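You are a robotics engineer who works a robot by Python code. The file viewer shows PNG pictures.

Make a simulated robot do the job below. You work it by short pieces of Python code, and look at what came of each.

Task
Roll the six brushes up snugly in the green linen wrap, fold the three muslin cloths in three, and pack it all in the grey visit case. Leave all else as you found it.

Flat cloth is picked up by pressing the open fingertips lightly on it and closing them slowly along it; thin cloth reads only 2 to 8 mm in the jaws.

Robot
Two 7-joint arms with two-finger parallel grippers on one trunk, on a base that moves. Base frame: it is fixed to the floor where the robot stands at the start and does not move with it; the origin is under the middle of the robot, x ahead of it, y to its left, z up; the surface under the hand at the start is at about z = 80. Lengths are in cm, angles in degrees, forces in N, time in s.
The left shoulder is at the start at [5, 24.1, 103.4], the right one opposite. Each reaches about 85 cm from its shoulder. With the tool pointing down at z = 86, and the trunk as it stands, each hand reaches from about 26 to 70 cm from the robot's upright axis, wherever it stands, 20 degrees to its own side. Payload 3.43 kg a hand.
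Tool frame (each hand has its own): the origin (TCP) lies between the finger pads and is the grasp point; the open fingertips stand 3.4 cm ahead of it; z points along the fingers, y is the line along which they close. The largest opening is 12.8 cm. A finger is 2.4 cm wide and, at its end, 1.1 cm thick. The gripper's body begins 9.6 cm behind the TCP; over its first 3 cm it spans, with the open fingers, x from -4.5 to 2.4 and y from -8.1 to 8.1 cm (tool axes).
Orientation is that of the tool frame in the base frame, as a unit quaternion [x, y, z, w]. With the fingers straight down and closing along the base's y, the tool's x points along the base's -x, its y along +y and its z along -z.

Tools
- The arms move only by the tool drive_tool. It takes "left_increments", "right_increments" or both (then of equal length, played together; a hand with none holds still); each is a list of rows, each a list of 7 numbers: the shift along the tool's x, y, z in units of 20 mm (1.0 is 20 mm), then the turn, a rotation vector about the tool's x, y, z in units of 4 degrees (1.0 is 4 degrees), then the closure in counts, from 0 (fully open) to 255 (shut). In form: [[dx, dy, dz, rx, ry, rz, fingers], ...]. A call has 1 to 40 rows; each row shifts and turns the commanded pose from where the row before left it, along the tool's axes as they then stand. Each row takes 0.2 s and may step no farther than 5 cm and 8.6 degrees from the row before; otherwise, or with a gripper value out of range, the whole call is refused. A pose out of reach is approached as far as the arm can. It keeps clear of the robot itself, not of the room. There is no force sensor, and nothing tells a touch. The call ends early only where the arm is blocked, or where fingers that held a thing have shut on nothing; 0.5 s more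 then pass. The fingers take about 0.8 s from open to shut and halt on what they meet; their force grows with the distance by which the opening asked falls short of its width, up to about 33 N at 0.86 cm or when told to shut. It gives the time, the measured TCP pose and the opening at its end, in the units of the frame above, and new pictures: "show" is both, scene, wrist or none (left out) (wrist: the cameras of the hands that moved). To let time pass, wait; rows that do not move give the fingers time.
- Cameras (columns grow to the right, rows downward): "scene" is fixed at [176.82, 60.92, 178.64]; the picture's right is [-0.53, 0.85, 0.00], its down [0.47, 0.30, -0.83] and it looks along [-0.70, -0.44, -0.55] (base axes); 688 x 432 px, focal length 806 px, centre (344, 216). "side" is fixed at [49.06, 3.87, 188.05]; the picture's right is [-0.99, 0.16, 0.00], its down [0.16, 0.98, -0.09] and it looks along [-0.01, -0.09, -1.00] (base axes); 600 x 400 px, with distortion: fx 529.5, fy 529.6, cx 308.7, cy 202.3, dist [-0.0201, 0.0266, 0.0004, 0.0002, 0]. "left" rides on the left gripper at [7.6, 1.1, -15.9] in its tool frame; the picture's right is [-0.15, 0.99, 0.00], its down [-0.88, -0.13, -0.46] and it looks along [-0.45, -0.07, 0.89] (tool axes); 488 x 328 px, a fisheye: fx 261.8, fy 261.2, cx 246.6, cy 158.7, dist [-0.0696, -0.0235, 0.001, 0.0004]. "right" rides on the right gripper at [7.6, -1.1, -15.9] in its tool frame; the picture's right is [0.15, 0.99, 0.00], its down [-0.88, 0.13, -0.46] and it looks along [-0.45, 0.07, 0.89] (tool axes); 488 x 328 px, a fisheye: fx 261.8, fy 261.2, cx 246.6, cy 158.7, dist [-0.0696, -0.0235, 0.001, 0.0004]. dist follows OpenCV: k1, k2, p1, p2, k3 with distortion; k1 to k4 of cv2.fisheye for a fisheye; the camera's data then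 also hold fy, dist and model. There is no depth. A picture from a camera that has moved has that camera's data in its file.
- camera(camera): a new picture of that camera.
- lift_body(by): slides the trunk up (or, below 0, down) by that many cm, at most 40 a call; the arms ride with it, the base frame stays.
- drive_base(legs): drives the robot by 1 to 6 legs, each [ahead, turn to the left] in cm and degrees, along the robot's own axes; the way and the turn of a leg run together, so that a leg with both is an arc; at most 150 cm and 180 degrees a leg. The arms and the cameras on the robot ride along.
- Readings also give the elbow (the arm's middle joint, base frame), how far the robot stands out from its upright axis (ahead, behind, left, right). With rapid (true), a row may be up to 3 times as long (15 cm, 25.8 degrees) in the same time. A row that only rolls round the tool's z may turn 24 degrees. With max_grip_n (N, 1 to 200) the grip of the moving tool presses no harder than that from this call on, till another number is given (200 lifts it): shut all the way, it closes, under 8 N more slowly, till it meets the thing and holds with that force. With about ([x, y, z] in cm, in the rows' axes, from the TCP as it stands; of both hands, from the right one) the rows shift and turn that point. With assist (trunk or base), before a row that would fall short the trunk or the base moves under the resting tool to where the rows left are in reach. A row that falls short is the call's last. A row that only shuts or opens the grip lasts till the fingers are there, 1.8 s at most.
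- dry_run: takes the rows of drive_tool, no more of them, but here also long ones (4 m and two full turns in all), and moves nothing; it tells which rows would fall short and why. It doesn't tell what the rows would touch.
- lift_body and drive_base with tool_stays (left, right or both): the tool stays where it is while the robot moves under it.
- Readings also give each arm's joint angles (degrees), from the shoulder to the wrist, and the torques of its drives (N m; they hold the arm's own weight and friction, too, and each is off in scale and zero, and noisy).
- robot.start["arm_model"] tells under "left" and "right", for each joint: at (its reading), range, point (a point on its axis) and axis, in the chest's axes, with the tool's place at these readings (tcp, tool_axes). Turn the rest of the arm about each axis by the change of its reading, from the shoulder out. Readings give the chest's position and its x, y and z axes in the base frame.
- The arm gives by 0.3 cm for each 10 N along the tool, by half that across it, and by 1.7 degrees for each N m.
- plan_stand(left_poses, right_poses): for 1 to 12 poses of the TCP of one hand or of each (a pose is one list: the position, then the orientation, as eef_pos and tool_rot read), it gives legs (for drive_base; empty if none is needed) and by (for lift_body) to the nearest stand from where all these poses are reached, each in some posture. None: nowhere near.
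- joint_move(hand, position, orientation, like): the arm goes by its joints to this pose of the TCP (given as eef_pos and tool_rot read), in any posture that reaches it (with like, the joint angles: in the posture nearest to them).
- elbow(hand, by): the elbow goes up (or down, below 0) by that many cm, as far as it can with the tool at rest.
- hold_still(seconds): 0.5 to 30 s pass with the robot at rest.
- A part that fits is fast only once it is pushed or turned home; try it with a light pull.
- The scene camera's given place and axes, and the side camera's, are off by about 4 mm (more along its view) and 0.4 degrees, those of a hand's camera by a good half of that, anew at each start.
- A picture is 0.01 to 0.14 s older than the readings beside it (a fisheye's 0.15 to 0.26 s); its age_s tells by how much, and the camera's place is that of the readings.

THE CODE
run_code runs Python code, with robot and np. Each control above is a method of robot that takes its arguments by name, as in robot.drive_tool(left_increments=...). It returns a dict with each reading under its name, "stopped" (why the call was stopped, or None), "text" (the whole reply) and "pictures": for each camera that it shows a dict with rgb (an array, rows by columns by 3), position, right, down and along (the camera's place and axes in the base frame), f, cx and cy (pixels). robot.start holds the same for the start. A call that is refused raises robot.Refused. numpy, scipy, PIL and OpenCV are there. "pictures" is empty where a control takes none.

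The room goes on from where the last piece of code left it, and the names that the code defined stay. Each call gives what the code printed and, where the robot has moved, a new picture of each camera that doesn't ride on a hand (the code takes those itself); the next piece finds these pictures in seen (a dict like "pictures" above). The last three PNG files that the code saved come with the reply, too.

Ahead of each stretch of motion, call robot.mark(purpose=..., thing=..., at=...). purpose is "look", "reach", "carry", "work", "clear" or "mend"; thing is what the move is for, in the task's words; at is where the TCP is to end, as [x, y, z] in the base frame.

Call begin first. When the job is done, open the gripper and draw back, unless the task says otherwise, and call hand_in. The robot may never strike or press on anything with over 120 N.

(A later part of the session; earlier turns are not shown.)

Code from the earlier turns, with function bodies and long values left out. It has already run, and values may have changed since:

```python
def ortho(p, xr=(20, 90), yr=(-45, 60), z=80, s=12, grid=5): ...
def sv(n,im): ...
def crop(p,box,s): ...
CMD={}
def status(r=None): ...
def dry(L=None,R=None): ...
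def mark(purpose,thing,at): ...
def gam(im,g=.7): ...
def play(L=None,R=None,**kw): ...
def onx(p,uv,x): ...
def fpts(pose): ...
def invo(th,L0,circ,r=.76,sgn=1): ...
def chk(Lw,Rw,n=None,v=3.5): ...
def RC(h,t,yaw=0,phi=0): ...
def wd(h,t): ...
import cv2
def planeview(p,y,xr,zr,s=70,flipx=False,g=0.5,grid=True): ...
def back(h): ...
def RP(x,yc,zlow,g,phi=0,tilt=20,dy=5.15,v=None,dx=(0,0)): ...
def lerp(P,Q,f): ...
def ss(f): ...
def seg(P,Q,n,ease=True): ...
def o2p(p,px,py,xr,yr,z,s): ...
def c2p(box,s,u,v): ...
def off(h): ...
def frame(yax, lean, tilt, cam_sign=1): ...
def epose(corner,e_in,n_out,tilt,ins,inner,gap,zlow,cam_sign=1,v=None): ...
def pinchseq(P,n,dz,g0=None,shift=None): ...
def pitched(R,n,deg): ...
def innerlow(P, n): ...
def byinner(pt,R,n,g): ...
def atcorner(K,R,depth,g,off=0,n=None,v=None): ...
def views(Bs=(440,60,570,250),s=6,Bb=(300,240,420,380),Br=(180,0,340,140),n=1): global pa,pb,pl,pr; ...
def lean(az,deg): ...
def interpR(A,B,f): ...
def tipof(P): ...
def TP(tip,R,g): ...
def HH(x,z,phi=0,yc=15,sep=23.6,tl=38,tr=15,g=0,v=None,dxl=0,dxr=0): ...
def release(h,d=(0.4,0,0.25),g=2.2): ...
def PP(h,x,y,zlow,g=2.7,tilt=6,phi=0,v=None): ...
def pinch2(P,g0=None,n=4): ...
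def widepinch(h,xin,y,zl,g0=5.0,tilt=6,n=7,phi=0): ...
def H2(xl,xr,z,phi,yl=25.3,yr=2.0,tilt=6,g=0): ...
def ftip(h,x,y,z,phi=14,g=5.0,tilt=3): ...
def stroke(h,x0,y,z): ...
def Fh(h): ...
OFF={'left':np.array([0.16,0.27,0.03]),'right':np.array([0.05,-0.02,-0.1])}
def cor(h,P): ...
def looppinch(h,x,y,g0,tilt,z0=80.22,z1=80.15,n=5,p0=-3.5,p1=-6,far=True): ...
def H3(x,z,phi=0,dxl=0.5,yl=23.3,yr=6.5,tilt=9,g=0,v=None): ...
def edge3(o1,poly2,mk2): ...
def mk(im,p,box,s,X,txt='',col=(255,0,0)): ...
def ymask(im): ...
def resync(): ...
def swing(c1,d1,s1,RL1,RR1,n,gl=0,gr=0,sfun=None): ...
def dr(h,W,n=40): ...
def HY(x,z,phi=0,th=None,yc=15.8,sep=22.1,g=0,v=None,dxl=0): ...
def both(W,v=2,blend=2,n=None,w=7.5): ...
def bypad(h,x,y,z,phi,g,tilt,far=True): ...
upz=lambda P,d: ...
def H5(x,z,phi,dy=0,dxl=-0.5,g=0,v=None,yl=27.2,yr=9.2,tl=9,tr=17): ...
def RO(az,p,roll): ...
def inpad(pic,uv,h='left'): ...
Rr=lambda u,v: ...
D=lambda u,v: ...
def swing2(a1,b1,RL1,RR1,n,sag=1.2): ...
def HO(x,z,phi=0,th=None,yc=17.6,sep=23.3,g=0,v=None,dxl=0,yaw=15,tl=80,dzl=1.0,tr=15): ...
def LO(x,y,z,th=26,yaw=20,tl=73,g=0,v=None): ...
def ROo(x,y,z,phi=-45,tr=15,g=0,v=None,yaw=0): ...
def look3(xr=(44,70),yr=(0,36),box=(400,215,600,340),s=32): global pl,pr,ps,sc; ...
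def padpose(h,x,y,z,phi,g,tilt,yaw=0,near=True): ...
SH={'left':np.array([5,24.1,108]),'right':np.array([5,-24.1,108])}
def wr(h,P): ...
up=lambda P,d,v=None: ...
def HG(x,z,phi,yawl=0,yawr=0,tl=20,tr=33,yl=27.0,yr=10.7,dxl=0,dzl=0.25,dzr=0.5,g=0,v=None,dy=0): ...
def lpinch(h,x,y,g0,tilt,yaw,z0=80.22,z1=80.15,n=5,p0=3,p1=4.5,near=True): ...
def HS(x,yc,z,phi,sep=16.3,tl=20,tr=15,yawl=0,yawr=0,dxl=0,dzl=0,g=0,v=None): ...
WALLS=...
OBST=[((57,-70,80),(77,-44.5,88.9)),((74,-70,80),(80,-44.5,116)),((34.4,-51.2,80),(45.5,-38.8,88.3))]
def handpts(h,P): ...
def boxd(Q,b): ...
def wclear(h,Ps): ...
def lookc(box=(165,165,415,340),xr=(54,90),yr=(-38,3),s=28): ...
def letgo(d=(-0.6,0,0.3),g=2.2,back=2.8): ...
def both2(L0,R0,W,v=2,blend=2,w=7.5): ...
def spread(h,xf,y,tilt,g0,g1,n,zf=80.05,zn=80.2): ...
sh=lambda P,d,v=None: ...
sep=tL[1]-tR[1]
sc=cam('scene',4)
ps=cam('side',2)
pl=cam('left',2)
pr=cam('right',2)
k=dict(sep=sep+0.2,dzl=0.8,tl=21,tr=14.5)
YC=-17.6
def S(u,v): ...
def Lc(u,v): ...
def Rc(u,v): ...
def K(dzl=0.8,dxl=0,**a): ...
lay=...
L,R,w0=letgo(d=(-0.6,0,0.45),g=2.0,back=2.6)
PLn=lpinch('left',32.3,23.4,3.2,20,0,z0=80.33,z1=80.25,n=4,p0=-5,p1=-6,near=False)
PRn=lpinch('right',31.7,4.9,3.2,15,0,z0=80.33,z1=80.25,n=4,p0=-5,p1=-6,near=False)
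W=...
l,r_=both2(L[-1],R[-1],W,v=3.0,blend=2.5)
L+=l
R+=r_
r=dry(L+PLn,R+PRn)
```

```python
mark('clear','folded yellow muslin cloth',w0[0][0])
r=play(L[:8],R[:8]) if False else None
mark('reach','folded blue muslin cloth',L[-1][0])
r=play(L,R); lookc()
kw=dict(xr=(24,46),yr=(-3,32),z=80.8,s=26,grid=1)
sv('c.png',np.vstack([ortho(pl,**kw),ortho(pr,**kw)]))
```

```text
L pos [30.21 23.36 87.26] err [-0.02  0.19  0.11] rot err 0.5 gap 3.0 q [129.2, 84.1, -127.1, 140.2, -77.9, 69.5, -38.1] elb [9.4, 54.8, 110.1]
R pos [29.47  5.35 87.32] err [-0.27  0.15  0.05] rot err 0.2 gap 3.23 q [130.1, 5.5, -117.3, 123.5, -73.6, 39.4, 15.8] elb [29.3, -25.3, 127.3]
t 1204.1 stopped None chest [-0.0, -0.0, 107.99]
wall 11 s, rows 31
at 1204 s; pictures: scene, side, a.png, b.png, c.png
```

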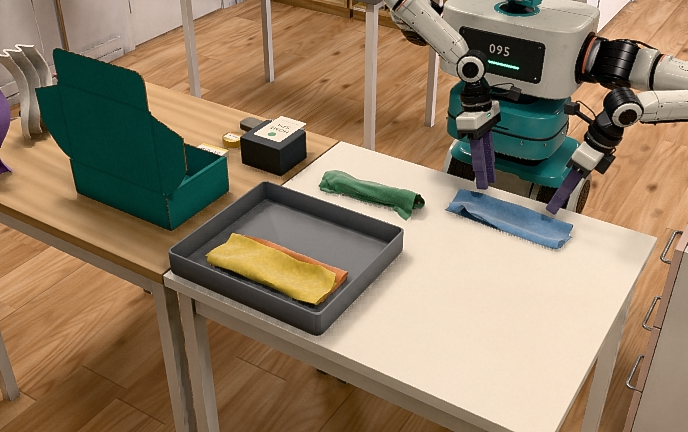

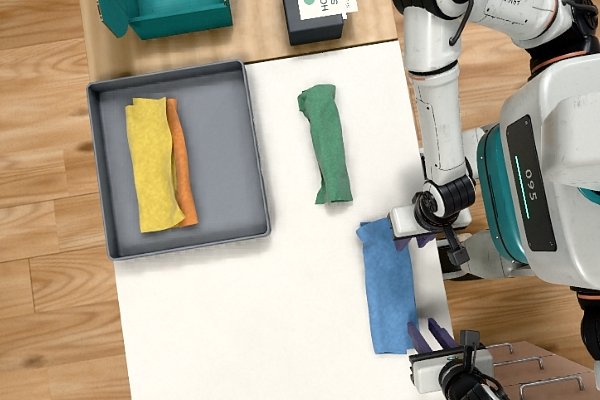

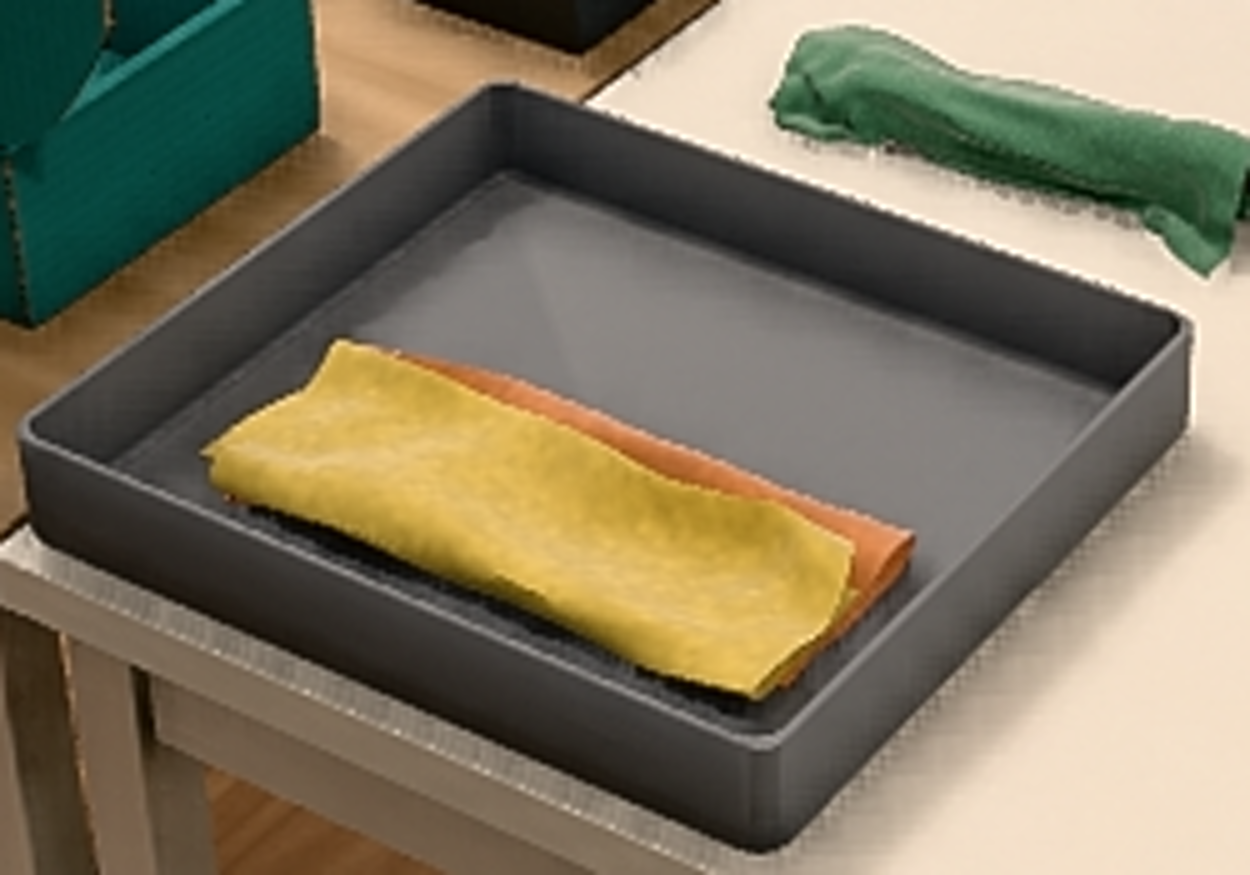

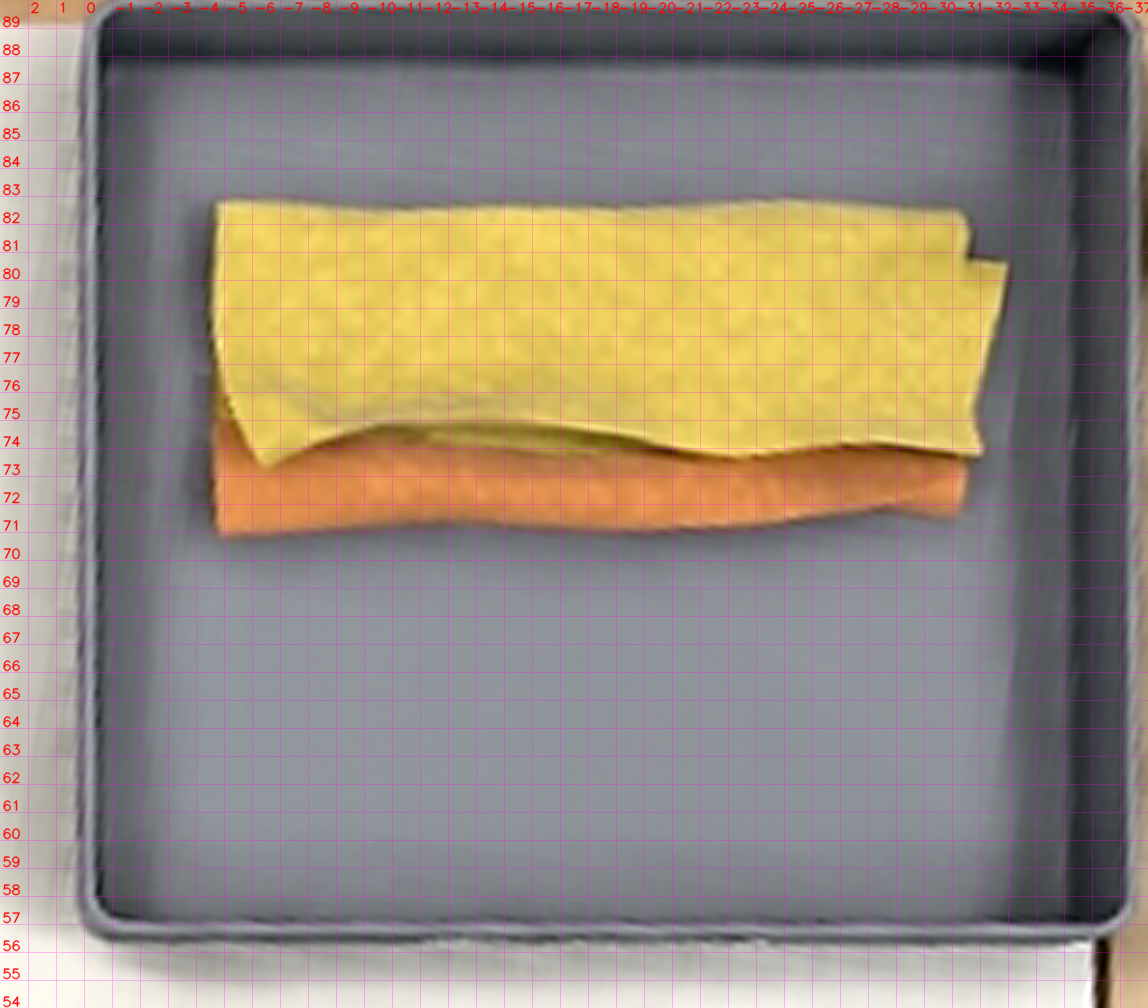

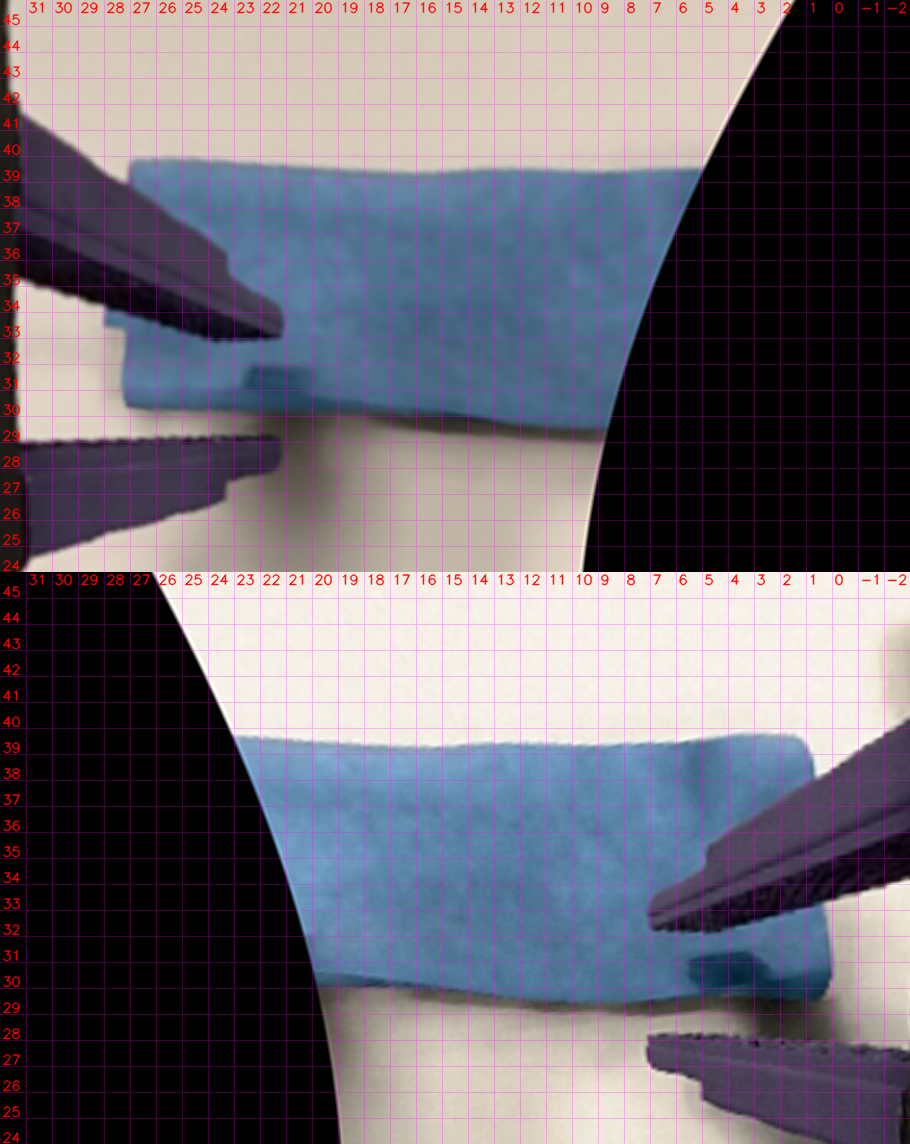

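```python
PLn=lpinch('left',32.6,23.4,3.3,20,0,z0=80.24,z1=80.17,n=5,p0=-3.5,p1=-5.5,near=False); PRn=lpinch('right',31.9,4.9,3.3,15,0,z0=80.24,z1=80.17,n=5,p0=-3.5,p1=-5.5,near=False)
W=[(up(PLn[0],2.0),up(PRn[0],2.0)),(up(PLn[0],0.6,0.9),up(PRn[0],0.6,0.9))]
L,R=both(W,v=1.1,blend=1.5)
L+=[up(PLn[0],0.15),PLn[0]]+PLn[1:]+[PLn[-1]]; R+=[up(PRn[0],0.15),PRn[0]]+PRn[1:]+[PRn[-1]]
r=dry(L,R)
if 'every row' in r['text']:
    mark('reach','folded blue muslin cloth',PLn[-1][0]); r=play(L,R)
    look3(xr=(24,52),yr=(-4,32),box=(420,160,600,275))
```

```text
16 rows; every row is in reach
L pos [31.81 23.38 83.84] err [-0.06  0.21  0.13] rot err 0.5 gap 0.21 q [116.4, 82.0, -122.7, 137.5, -84.5, 63.6, -39.1] elb [10.8, 54.6, 109.7]
R pos [31.    5.33 83.86] err [-0.28  0.13  0.03] rot err 0.4 gap 0.21 q [126.5, 3.0, -122.5, 121.6, -80.4, 35.3, 18.4] elb [30.6, -24.1, 125.6]
t 1207.5 stopped None chest [-0.02, -0.01, 107.99]
wall 11 s, rows 16
at 1208 s; pictures: scene, side, a.png, b.png, c.png
```

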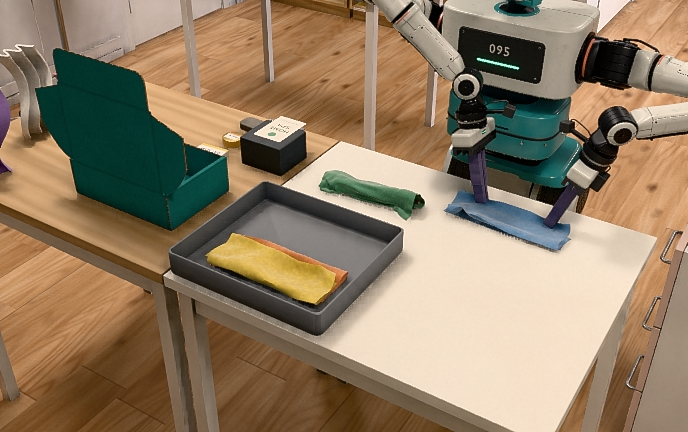

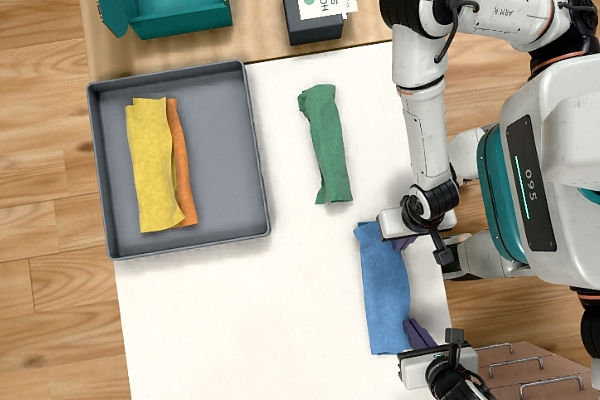

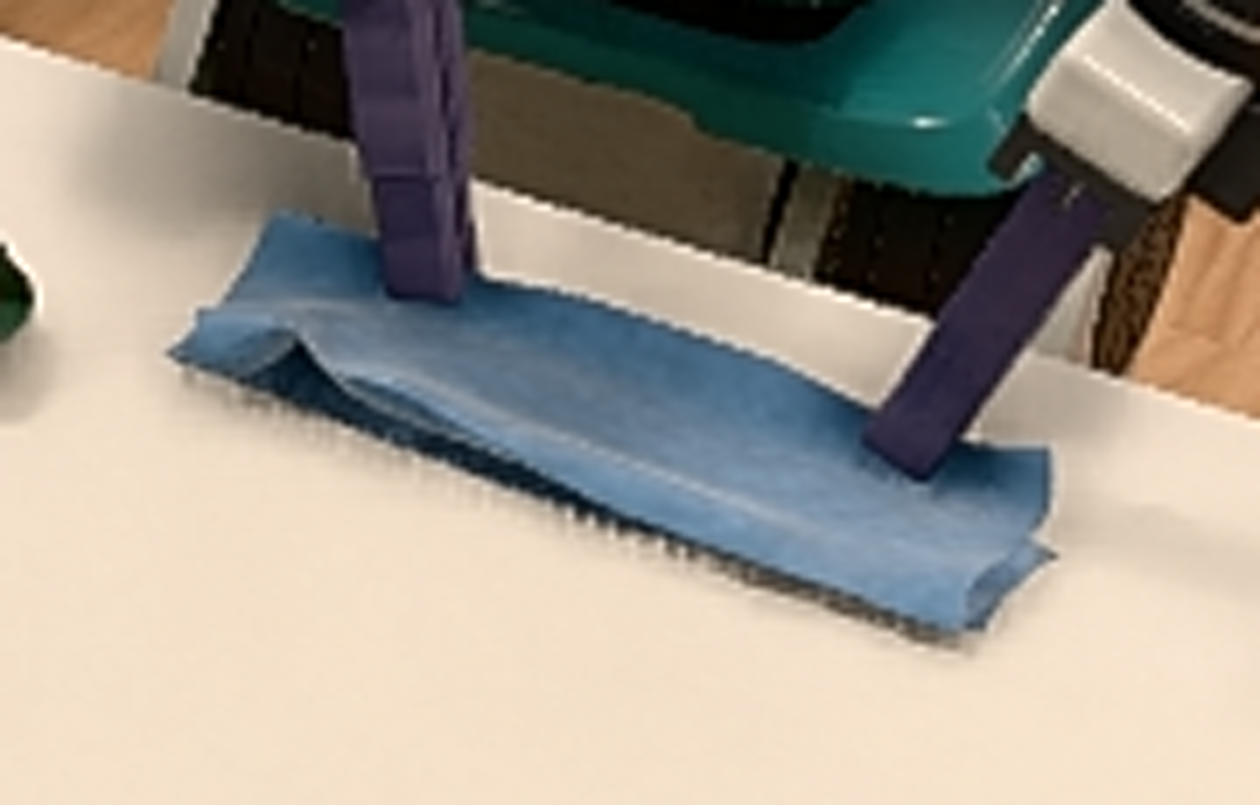

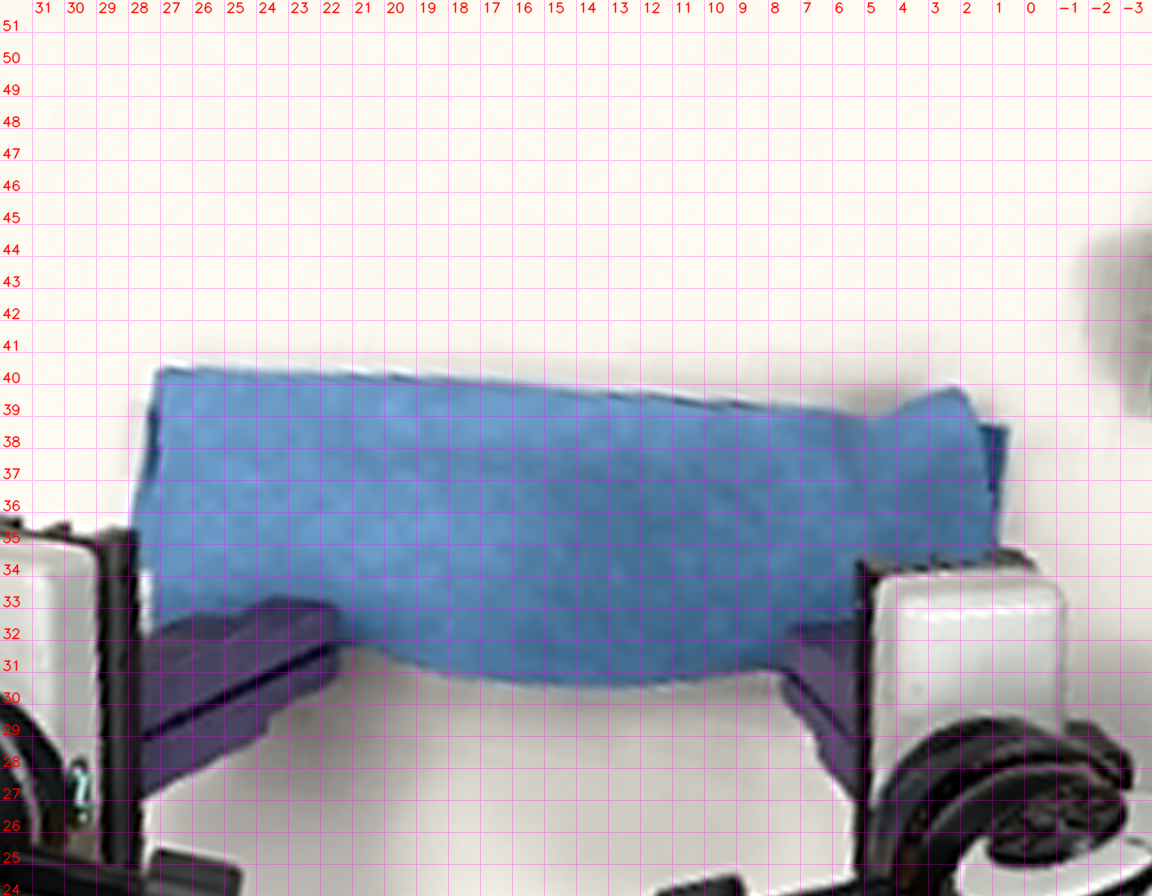

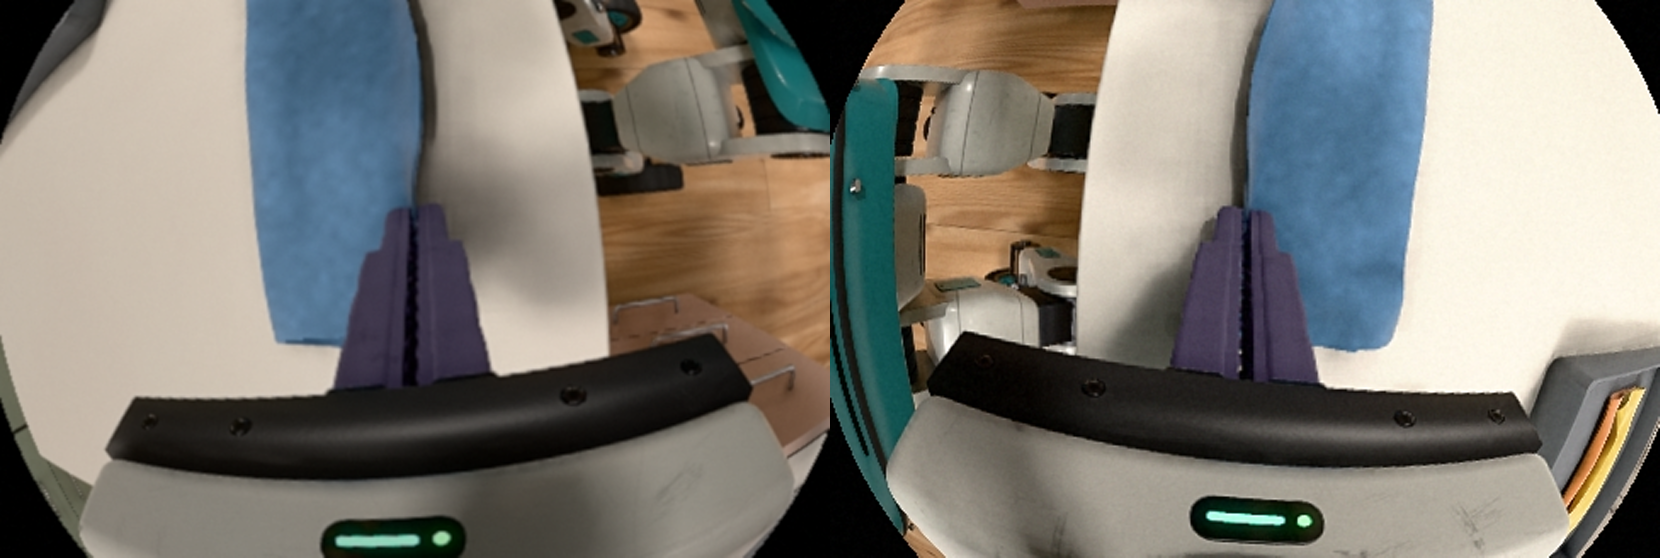

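```python
for h in ['left','right']:
    try:
        print(h, tipof(CMD[h])+OFF[h], CMD[h])
    except Exception as e: print(e, CMD.keys())
```

```text
left [32.34 22.27 80.56] (array([31.87, 23.17, 83.71]), array([[-0.03, -1.  ,  0.09],
       [-0.94,  0.  , -0.34],
       [ 0.34, -0.1 , -0.94]]), 0)
right [31.65  6.06 80.46] (array([31.28,  5.2 , 83.83]), array([[-0.02,  1.  ,  0.09],
       [ 0.97, -0.  ,  0.26],
       [ 0.26,  0.1 , -0.96]]), 0)
at 1208 s; pictures: none, as the robot has not moved
```

```python
look3(xr=(26,62),yr=(-8,32),box=(300,150,600,340),s=26)
print(SH, WALLS, OBST)
tl_=tipof(CMD['left'])+OFF['left']; tr_=tipof(CMD['right'])+OFF['right']
yc=(tl_[1]+tr_[1])/2; sep=tl_[1]-tr_[1]; print(yc,sep)
status()
```

```text
{'left': array([  5. ,  24.1, 108. ]), 'right': array([  5. , -24.1, 108. ])} [((56.2, -36.1, 80), (56.9, 0.2, 85.2)), ((87.7, -36.1, 80), (88.3, 0.2, 85.2)), ((56.2, -0.45, 80), (88.3, 0.2, 85.2)), ((56.2, -36.1, 80), (88.3, -35.5, 85.2))] [((57, -70, 80), (77, -44.5, 88.9)), ((74, -70, 80), (80, -44.5, 116)), ((34.4, -51.2, 80), (45.5, -38.8, 88.3))]
14.165739923301896 16.213257863510023
L pos [31.81 23.38 83.84] err [-0.06  0.21  0.13] rot err 0.5 gap 0.21 q [116.4, 82.0, -122.7, 137.5, -84.5, 63.6, -39.1] elb [10.8, 54.6, 109.7]
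R pos [31.    5.33 83.86] err [-0.28  0.13  0.03] rot err 0.4 gap 0.21 q [126.5, 3.0, -122.5, 121.6, -80.4, 35.3, 18.4] elb [30.6, -24.1, 125.6]
t 1207.5 stopped None chest [-0.02, -0.01, 107.99]
at 1208 s; pictures: a.png, b.png, c.png
```

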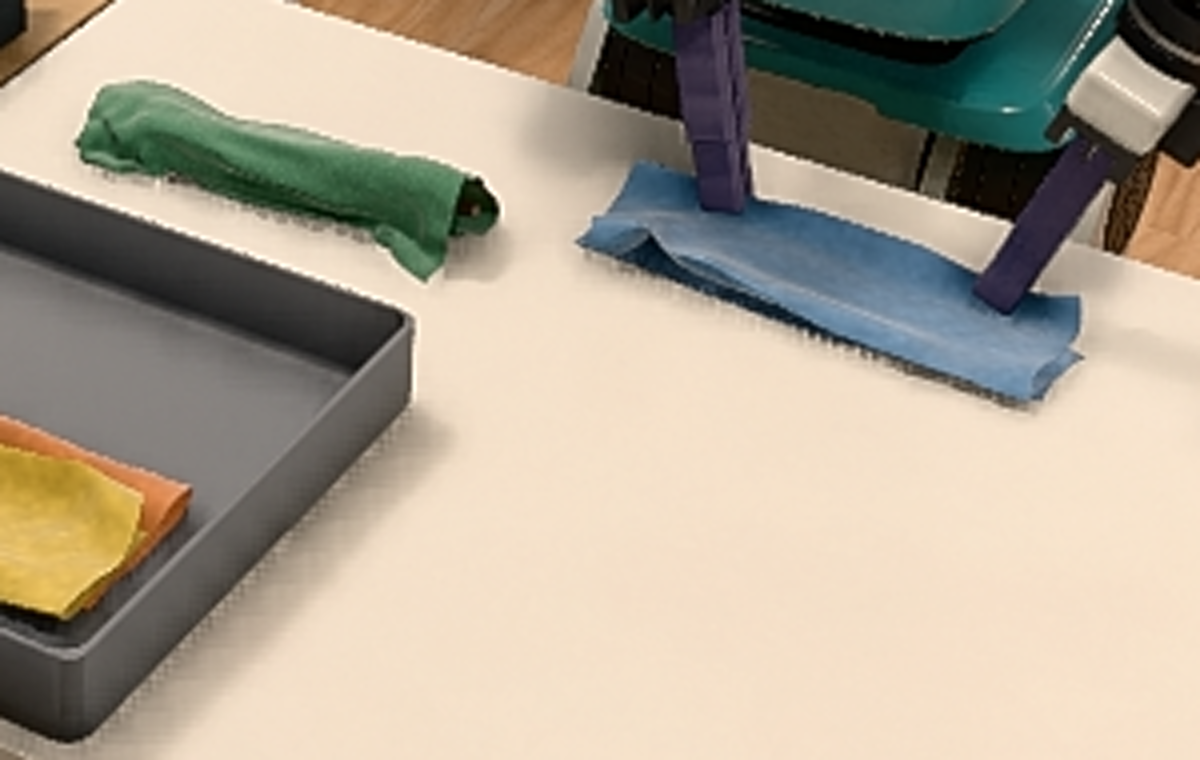

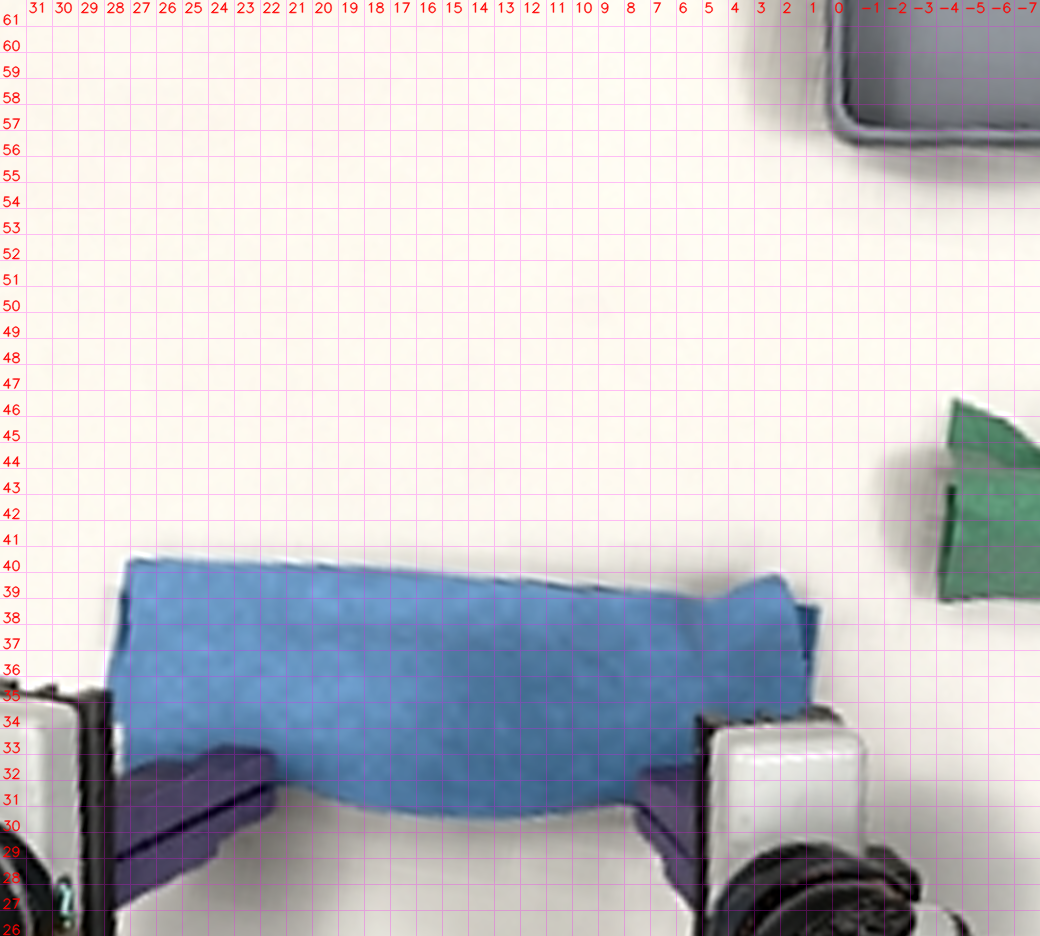

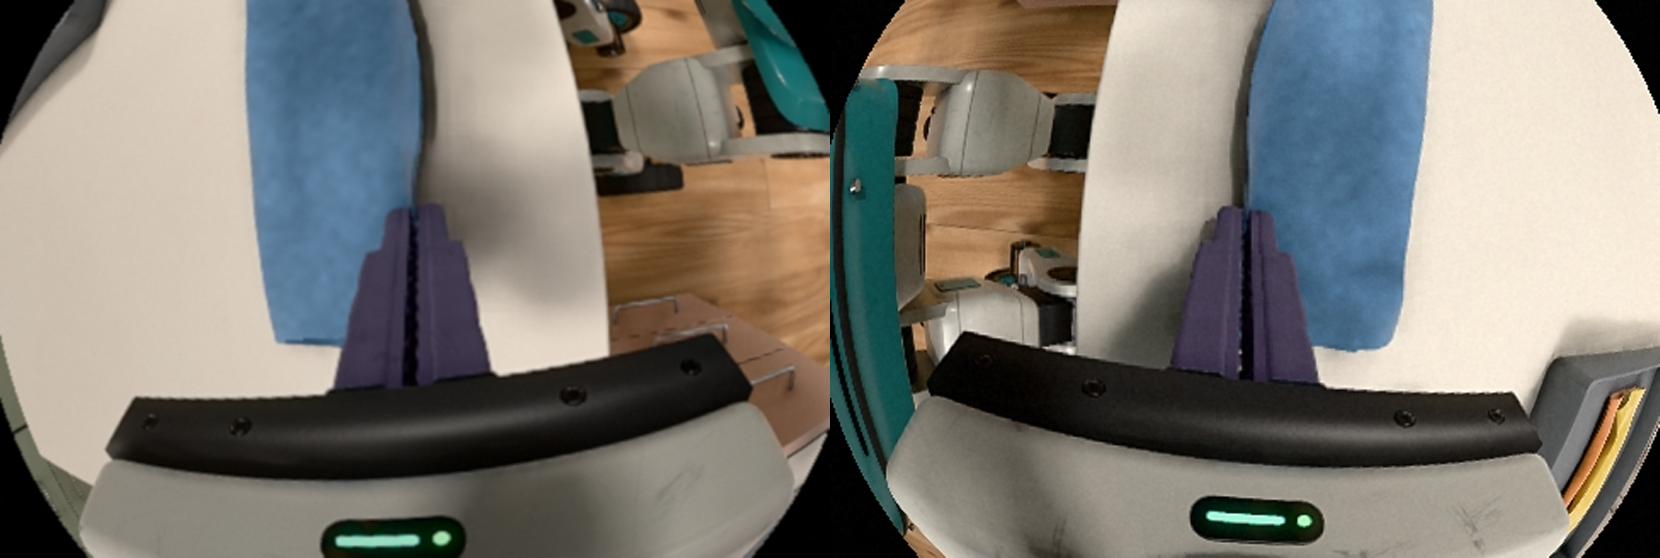

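```python
SEP=sep+0.2
W=[HS(32.3,yc,83,-7,sep=sep+0.05,dxl=0.6),HS(36,yc+0.3,90,-11,sep=SEP,dxl=0.3),HS(44,yc+0.3,98,-16,sep=SEP),HS(55,yc,103,-22,sep=SEP)]
L,R=both(W,v=2.2,blend=2)
r=dry(L,R)
print(wclear('left',L),wclear('right',R))
if 'every row' in r['text']:
    mark('carry','blue muslin cloth',L[-1][0])
    r=play(L,R); status(r)
    look3(xr=(40,70),yr=(-4,32),box=(300,60,600,340),s=26)
```

```text
18 rows; every row is in reach
(np.float64(27.17), 13, np.float64(80.51)) (np.float64(16.95), 12, np.float64(80.52))
L pos [ 53.66  23.4  105.94] err [0.02 0.13 0.01] rot err 0.4 gap 0.21 q [125.2, 53.9, -104.9, 92.4, -65.7, 74.0, -55.9] elb [21.5, 48.0, 119.1]
R pos [ 53.44   5.17 106.15] err [-0.28  0.07  0.  ] rot err 0.1 gap 0.21 q [128.5, 8.5, -108.5, 77.6, -63.1, 65.2, -27.7] elb [29.6, -26.8, 126.8]
t 1211.7 stopped None chest [0.0, -0.0, 108.05]
wall 17 s, rows 18
L pos [ 53.66  23.4  105.94] err [0.02 0.13 0.01] rot err 0.4 gap 0.21 q [125.2, 53.9, -104.9, 92.4, -65.7, 74.0, -55.9] elb [21.5, 48.0, 119.1]
R pos [ 53.44   5.17 106.15] err [-0.28  0.07  0.  ] rot err 0.1 gap 0.21 q [128.5, 8.5, -108.5, 77.6, -63.1, 65.2, -27.7] elb [29.6, -26.8, 126.8]
t 1211.7 stopped None chest [0.0, -0.0, 108.05]
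at 1213 s; pictures: scene, side, a.png, b.png, c.png
```

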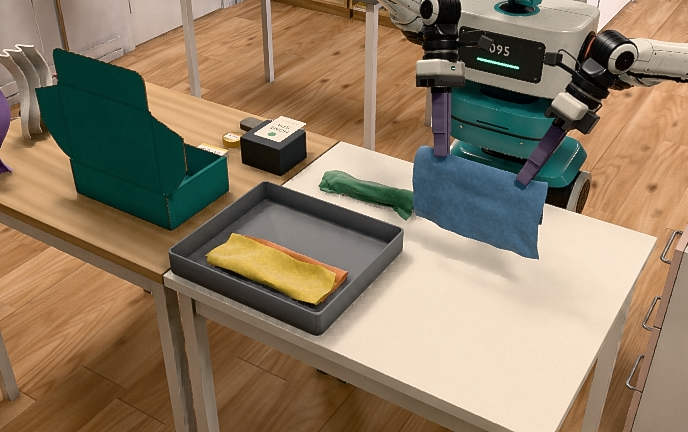

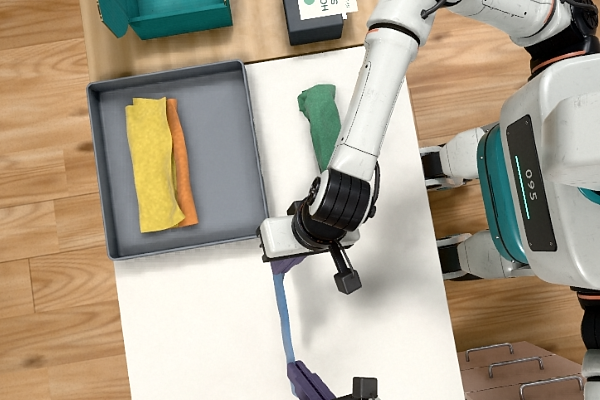

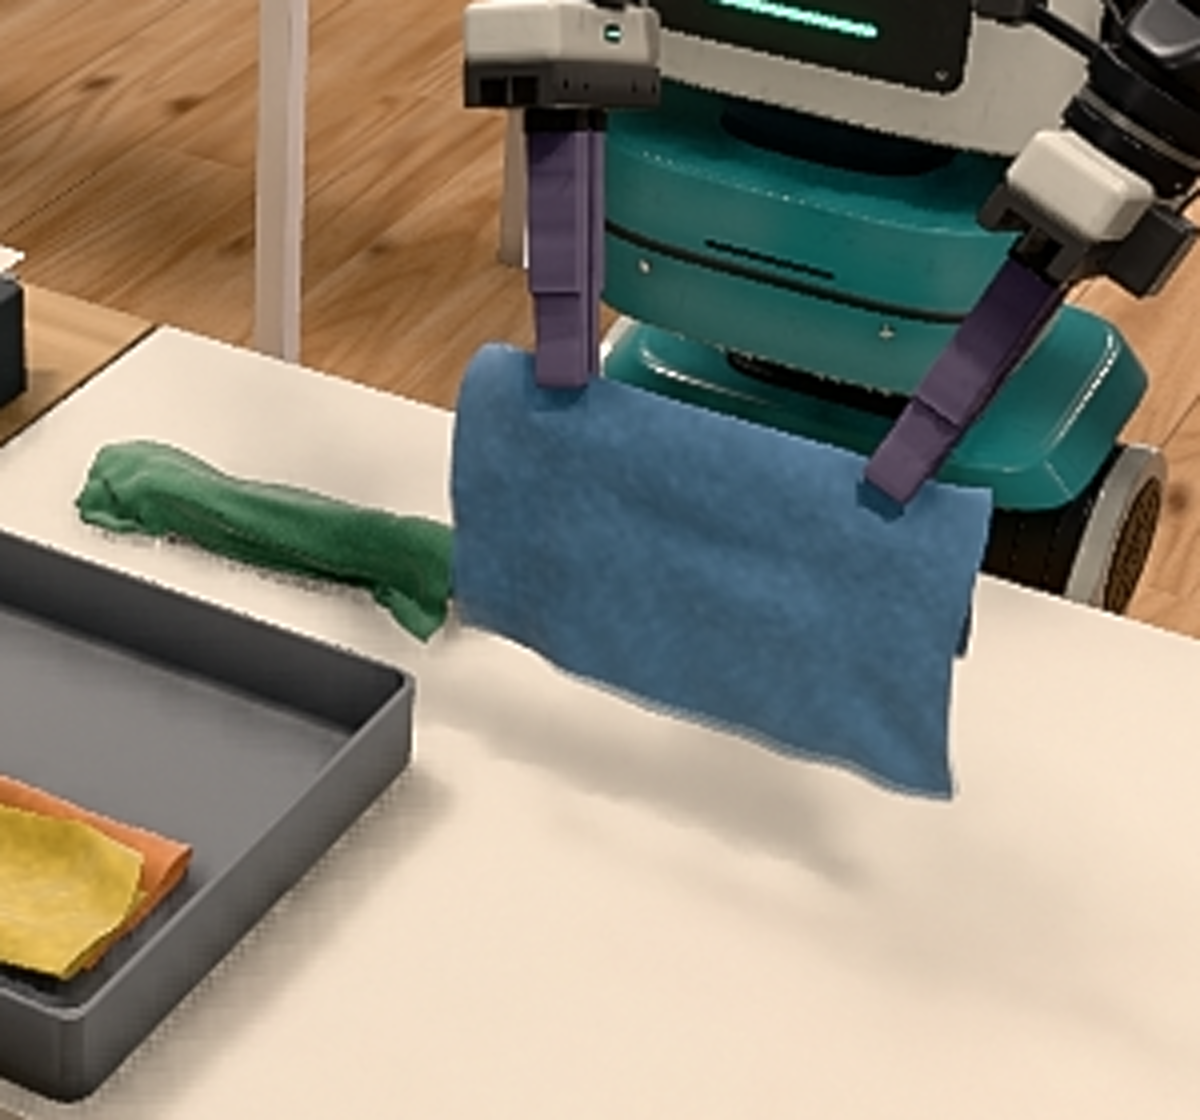

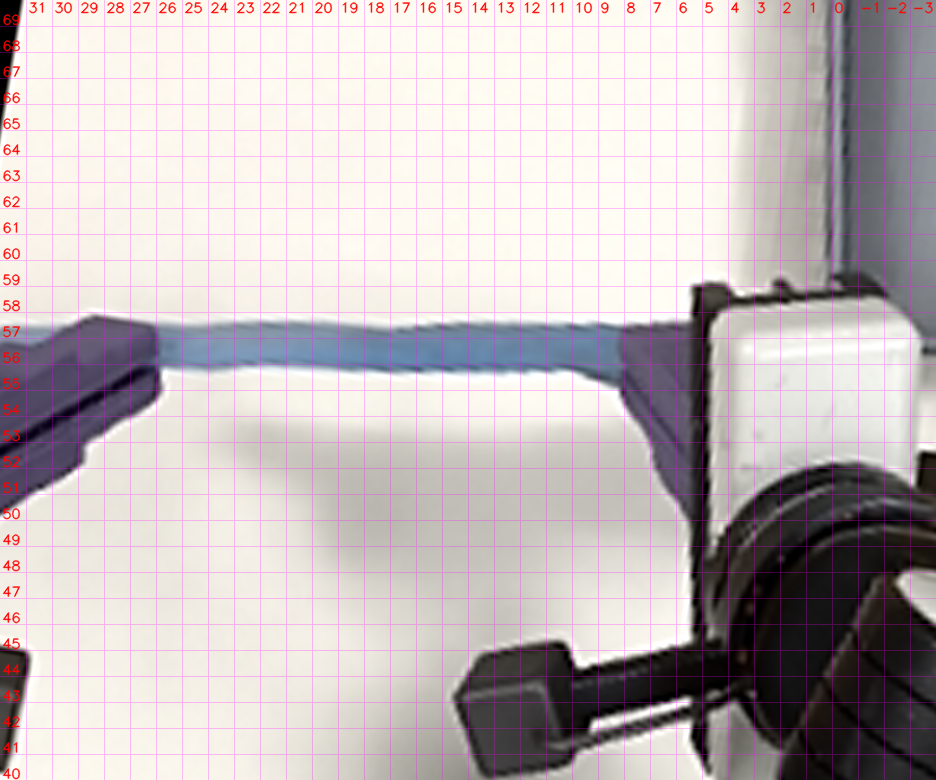

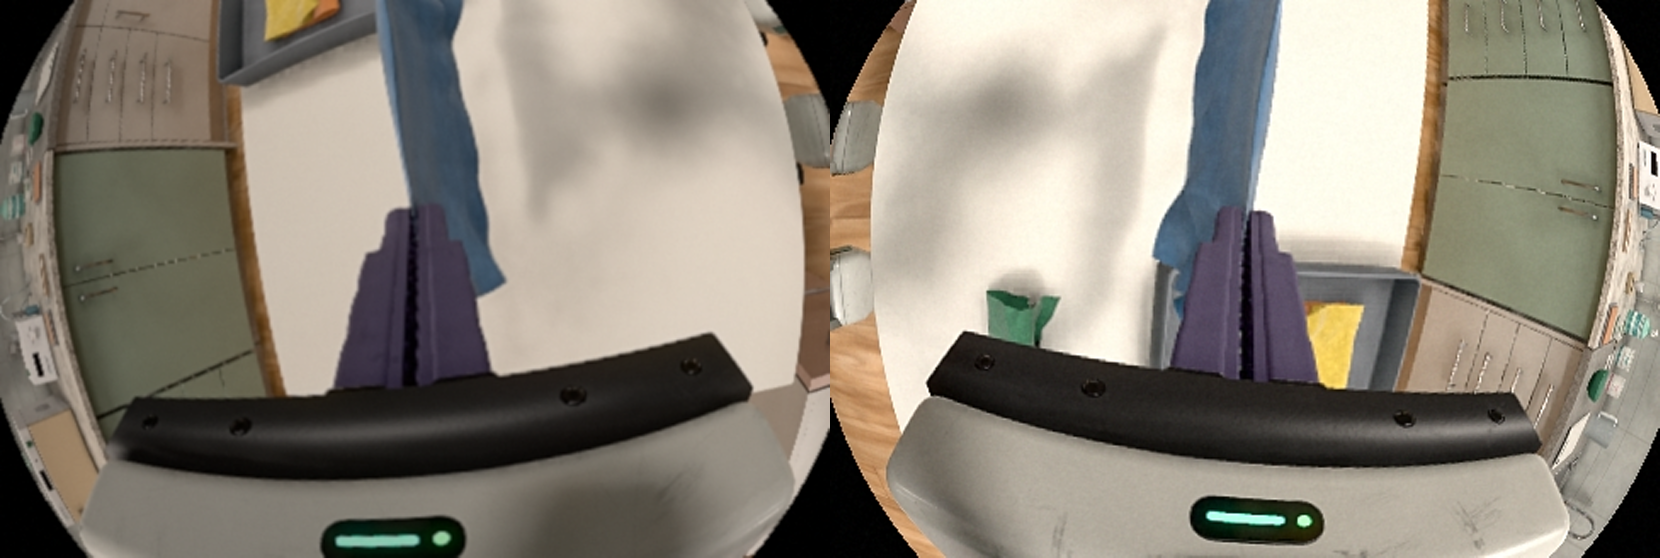

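```python
box=(300,60,600,340)
for n,uv in dict(lb=(951,797),rb=(462,625),mid=(700,712),m2=(560,668),m3=(850,765),flapL=(962,657),lt=(991,490),rt=(490,345),top=(740,422)).items():
    print(n,[np.round(onx(sc,c2p(box,4,*uv),x),1) for x in (54,55,56)])
sv('a.png',gam(crop(sc,(400,130,560,275),9)) if True else None)
sv('b.png',np.hstack([cv2.resize(gam(pl['rgb'][0:220,170:360]),None,fx=4,fy=4,interpolation=cv2.INTER_CUBIC),cv2.resize(gam(pr['rgb'][0:220,130:320]),None,fx=4,fy=4,interpolation=cv2.INTER_CUBIC)]))
sv('c.png',ortho(ps,xr=(54,90),yr=(-38,3),z=82.5,s=28,grid=1))
```

```text
lb [array([54. , 27.2, 87.1]), array([55. , 27.5, 87.8]), array([56. , 27.8, 88.5])]
rb [array([54. ,  1.1, 87.5]), array([55. ,  1.5, 88.3]), array([56.,  2., 89.])]
mid [array([54. , 14.3, 87.1]), array([55. , 14.7, 87.9]), array([56. , 15. , 88.6])]
m2 [array([54. ,  6.6, 86.9]), array([55. ,  7.1, 87.7]), array([56. ,  7.5, 88.4])]
m3 [array([54. , 22.2, 87. ]), array([55. , 22.5, 87.7]), array([56. , 22.8, 88.4])]
flapL [array([54. , 26.7, 94.9]), array([55. , 26.9, 95.6]), array([56. , 27.2, 96.2])]
lt [array([ 54. ,  26.7, 103.9]), array([ 55. ,  27. , 104.5]), array([ 56. ,  27.3, 105.1])]
rt [array([ 54. ,   1.6, 103.9]), array([ 55. ,   2.1, 104.5]), array([ 56. ,   2.6, 105.1])]
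top [array([ 54. ,  14.6, 103.7]), array([ 55. ,  15. , 104.3]), array([ 56. ,  15.4, 104.9])]
at 1213 s; pictures: a.png, b.png, c.png
```

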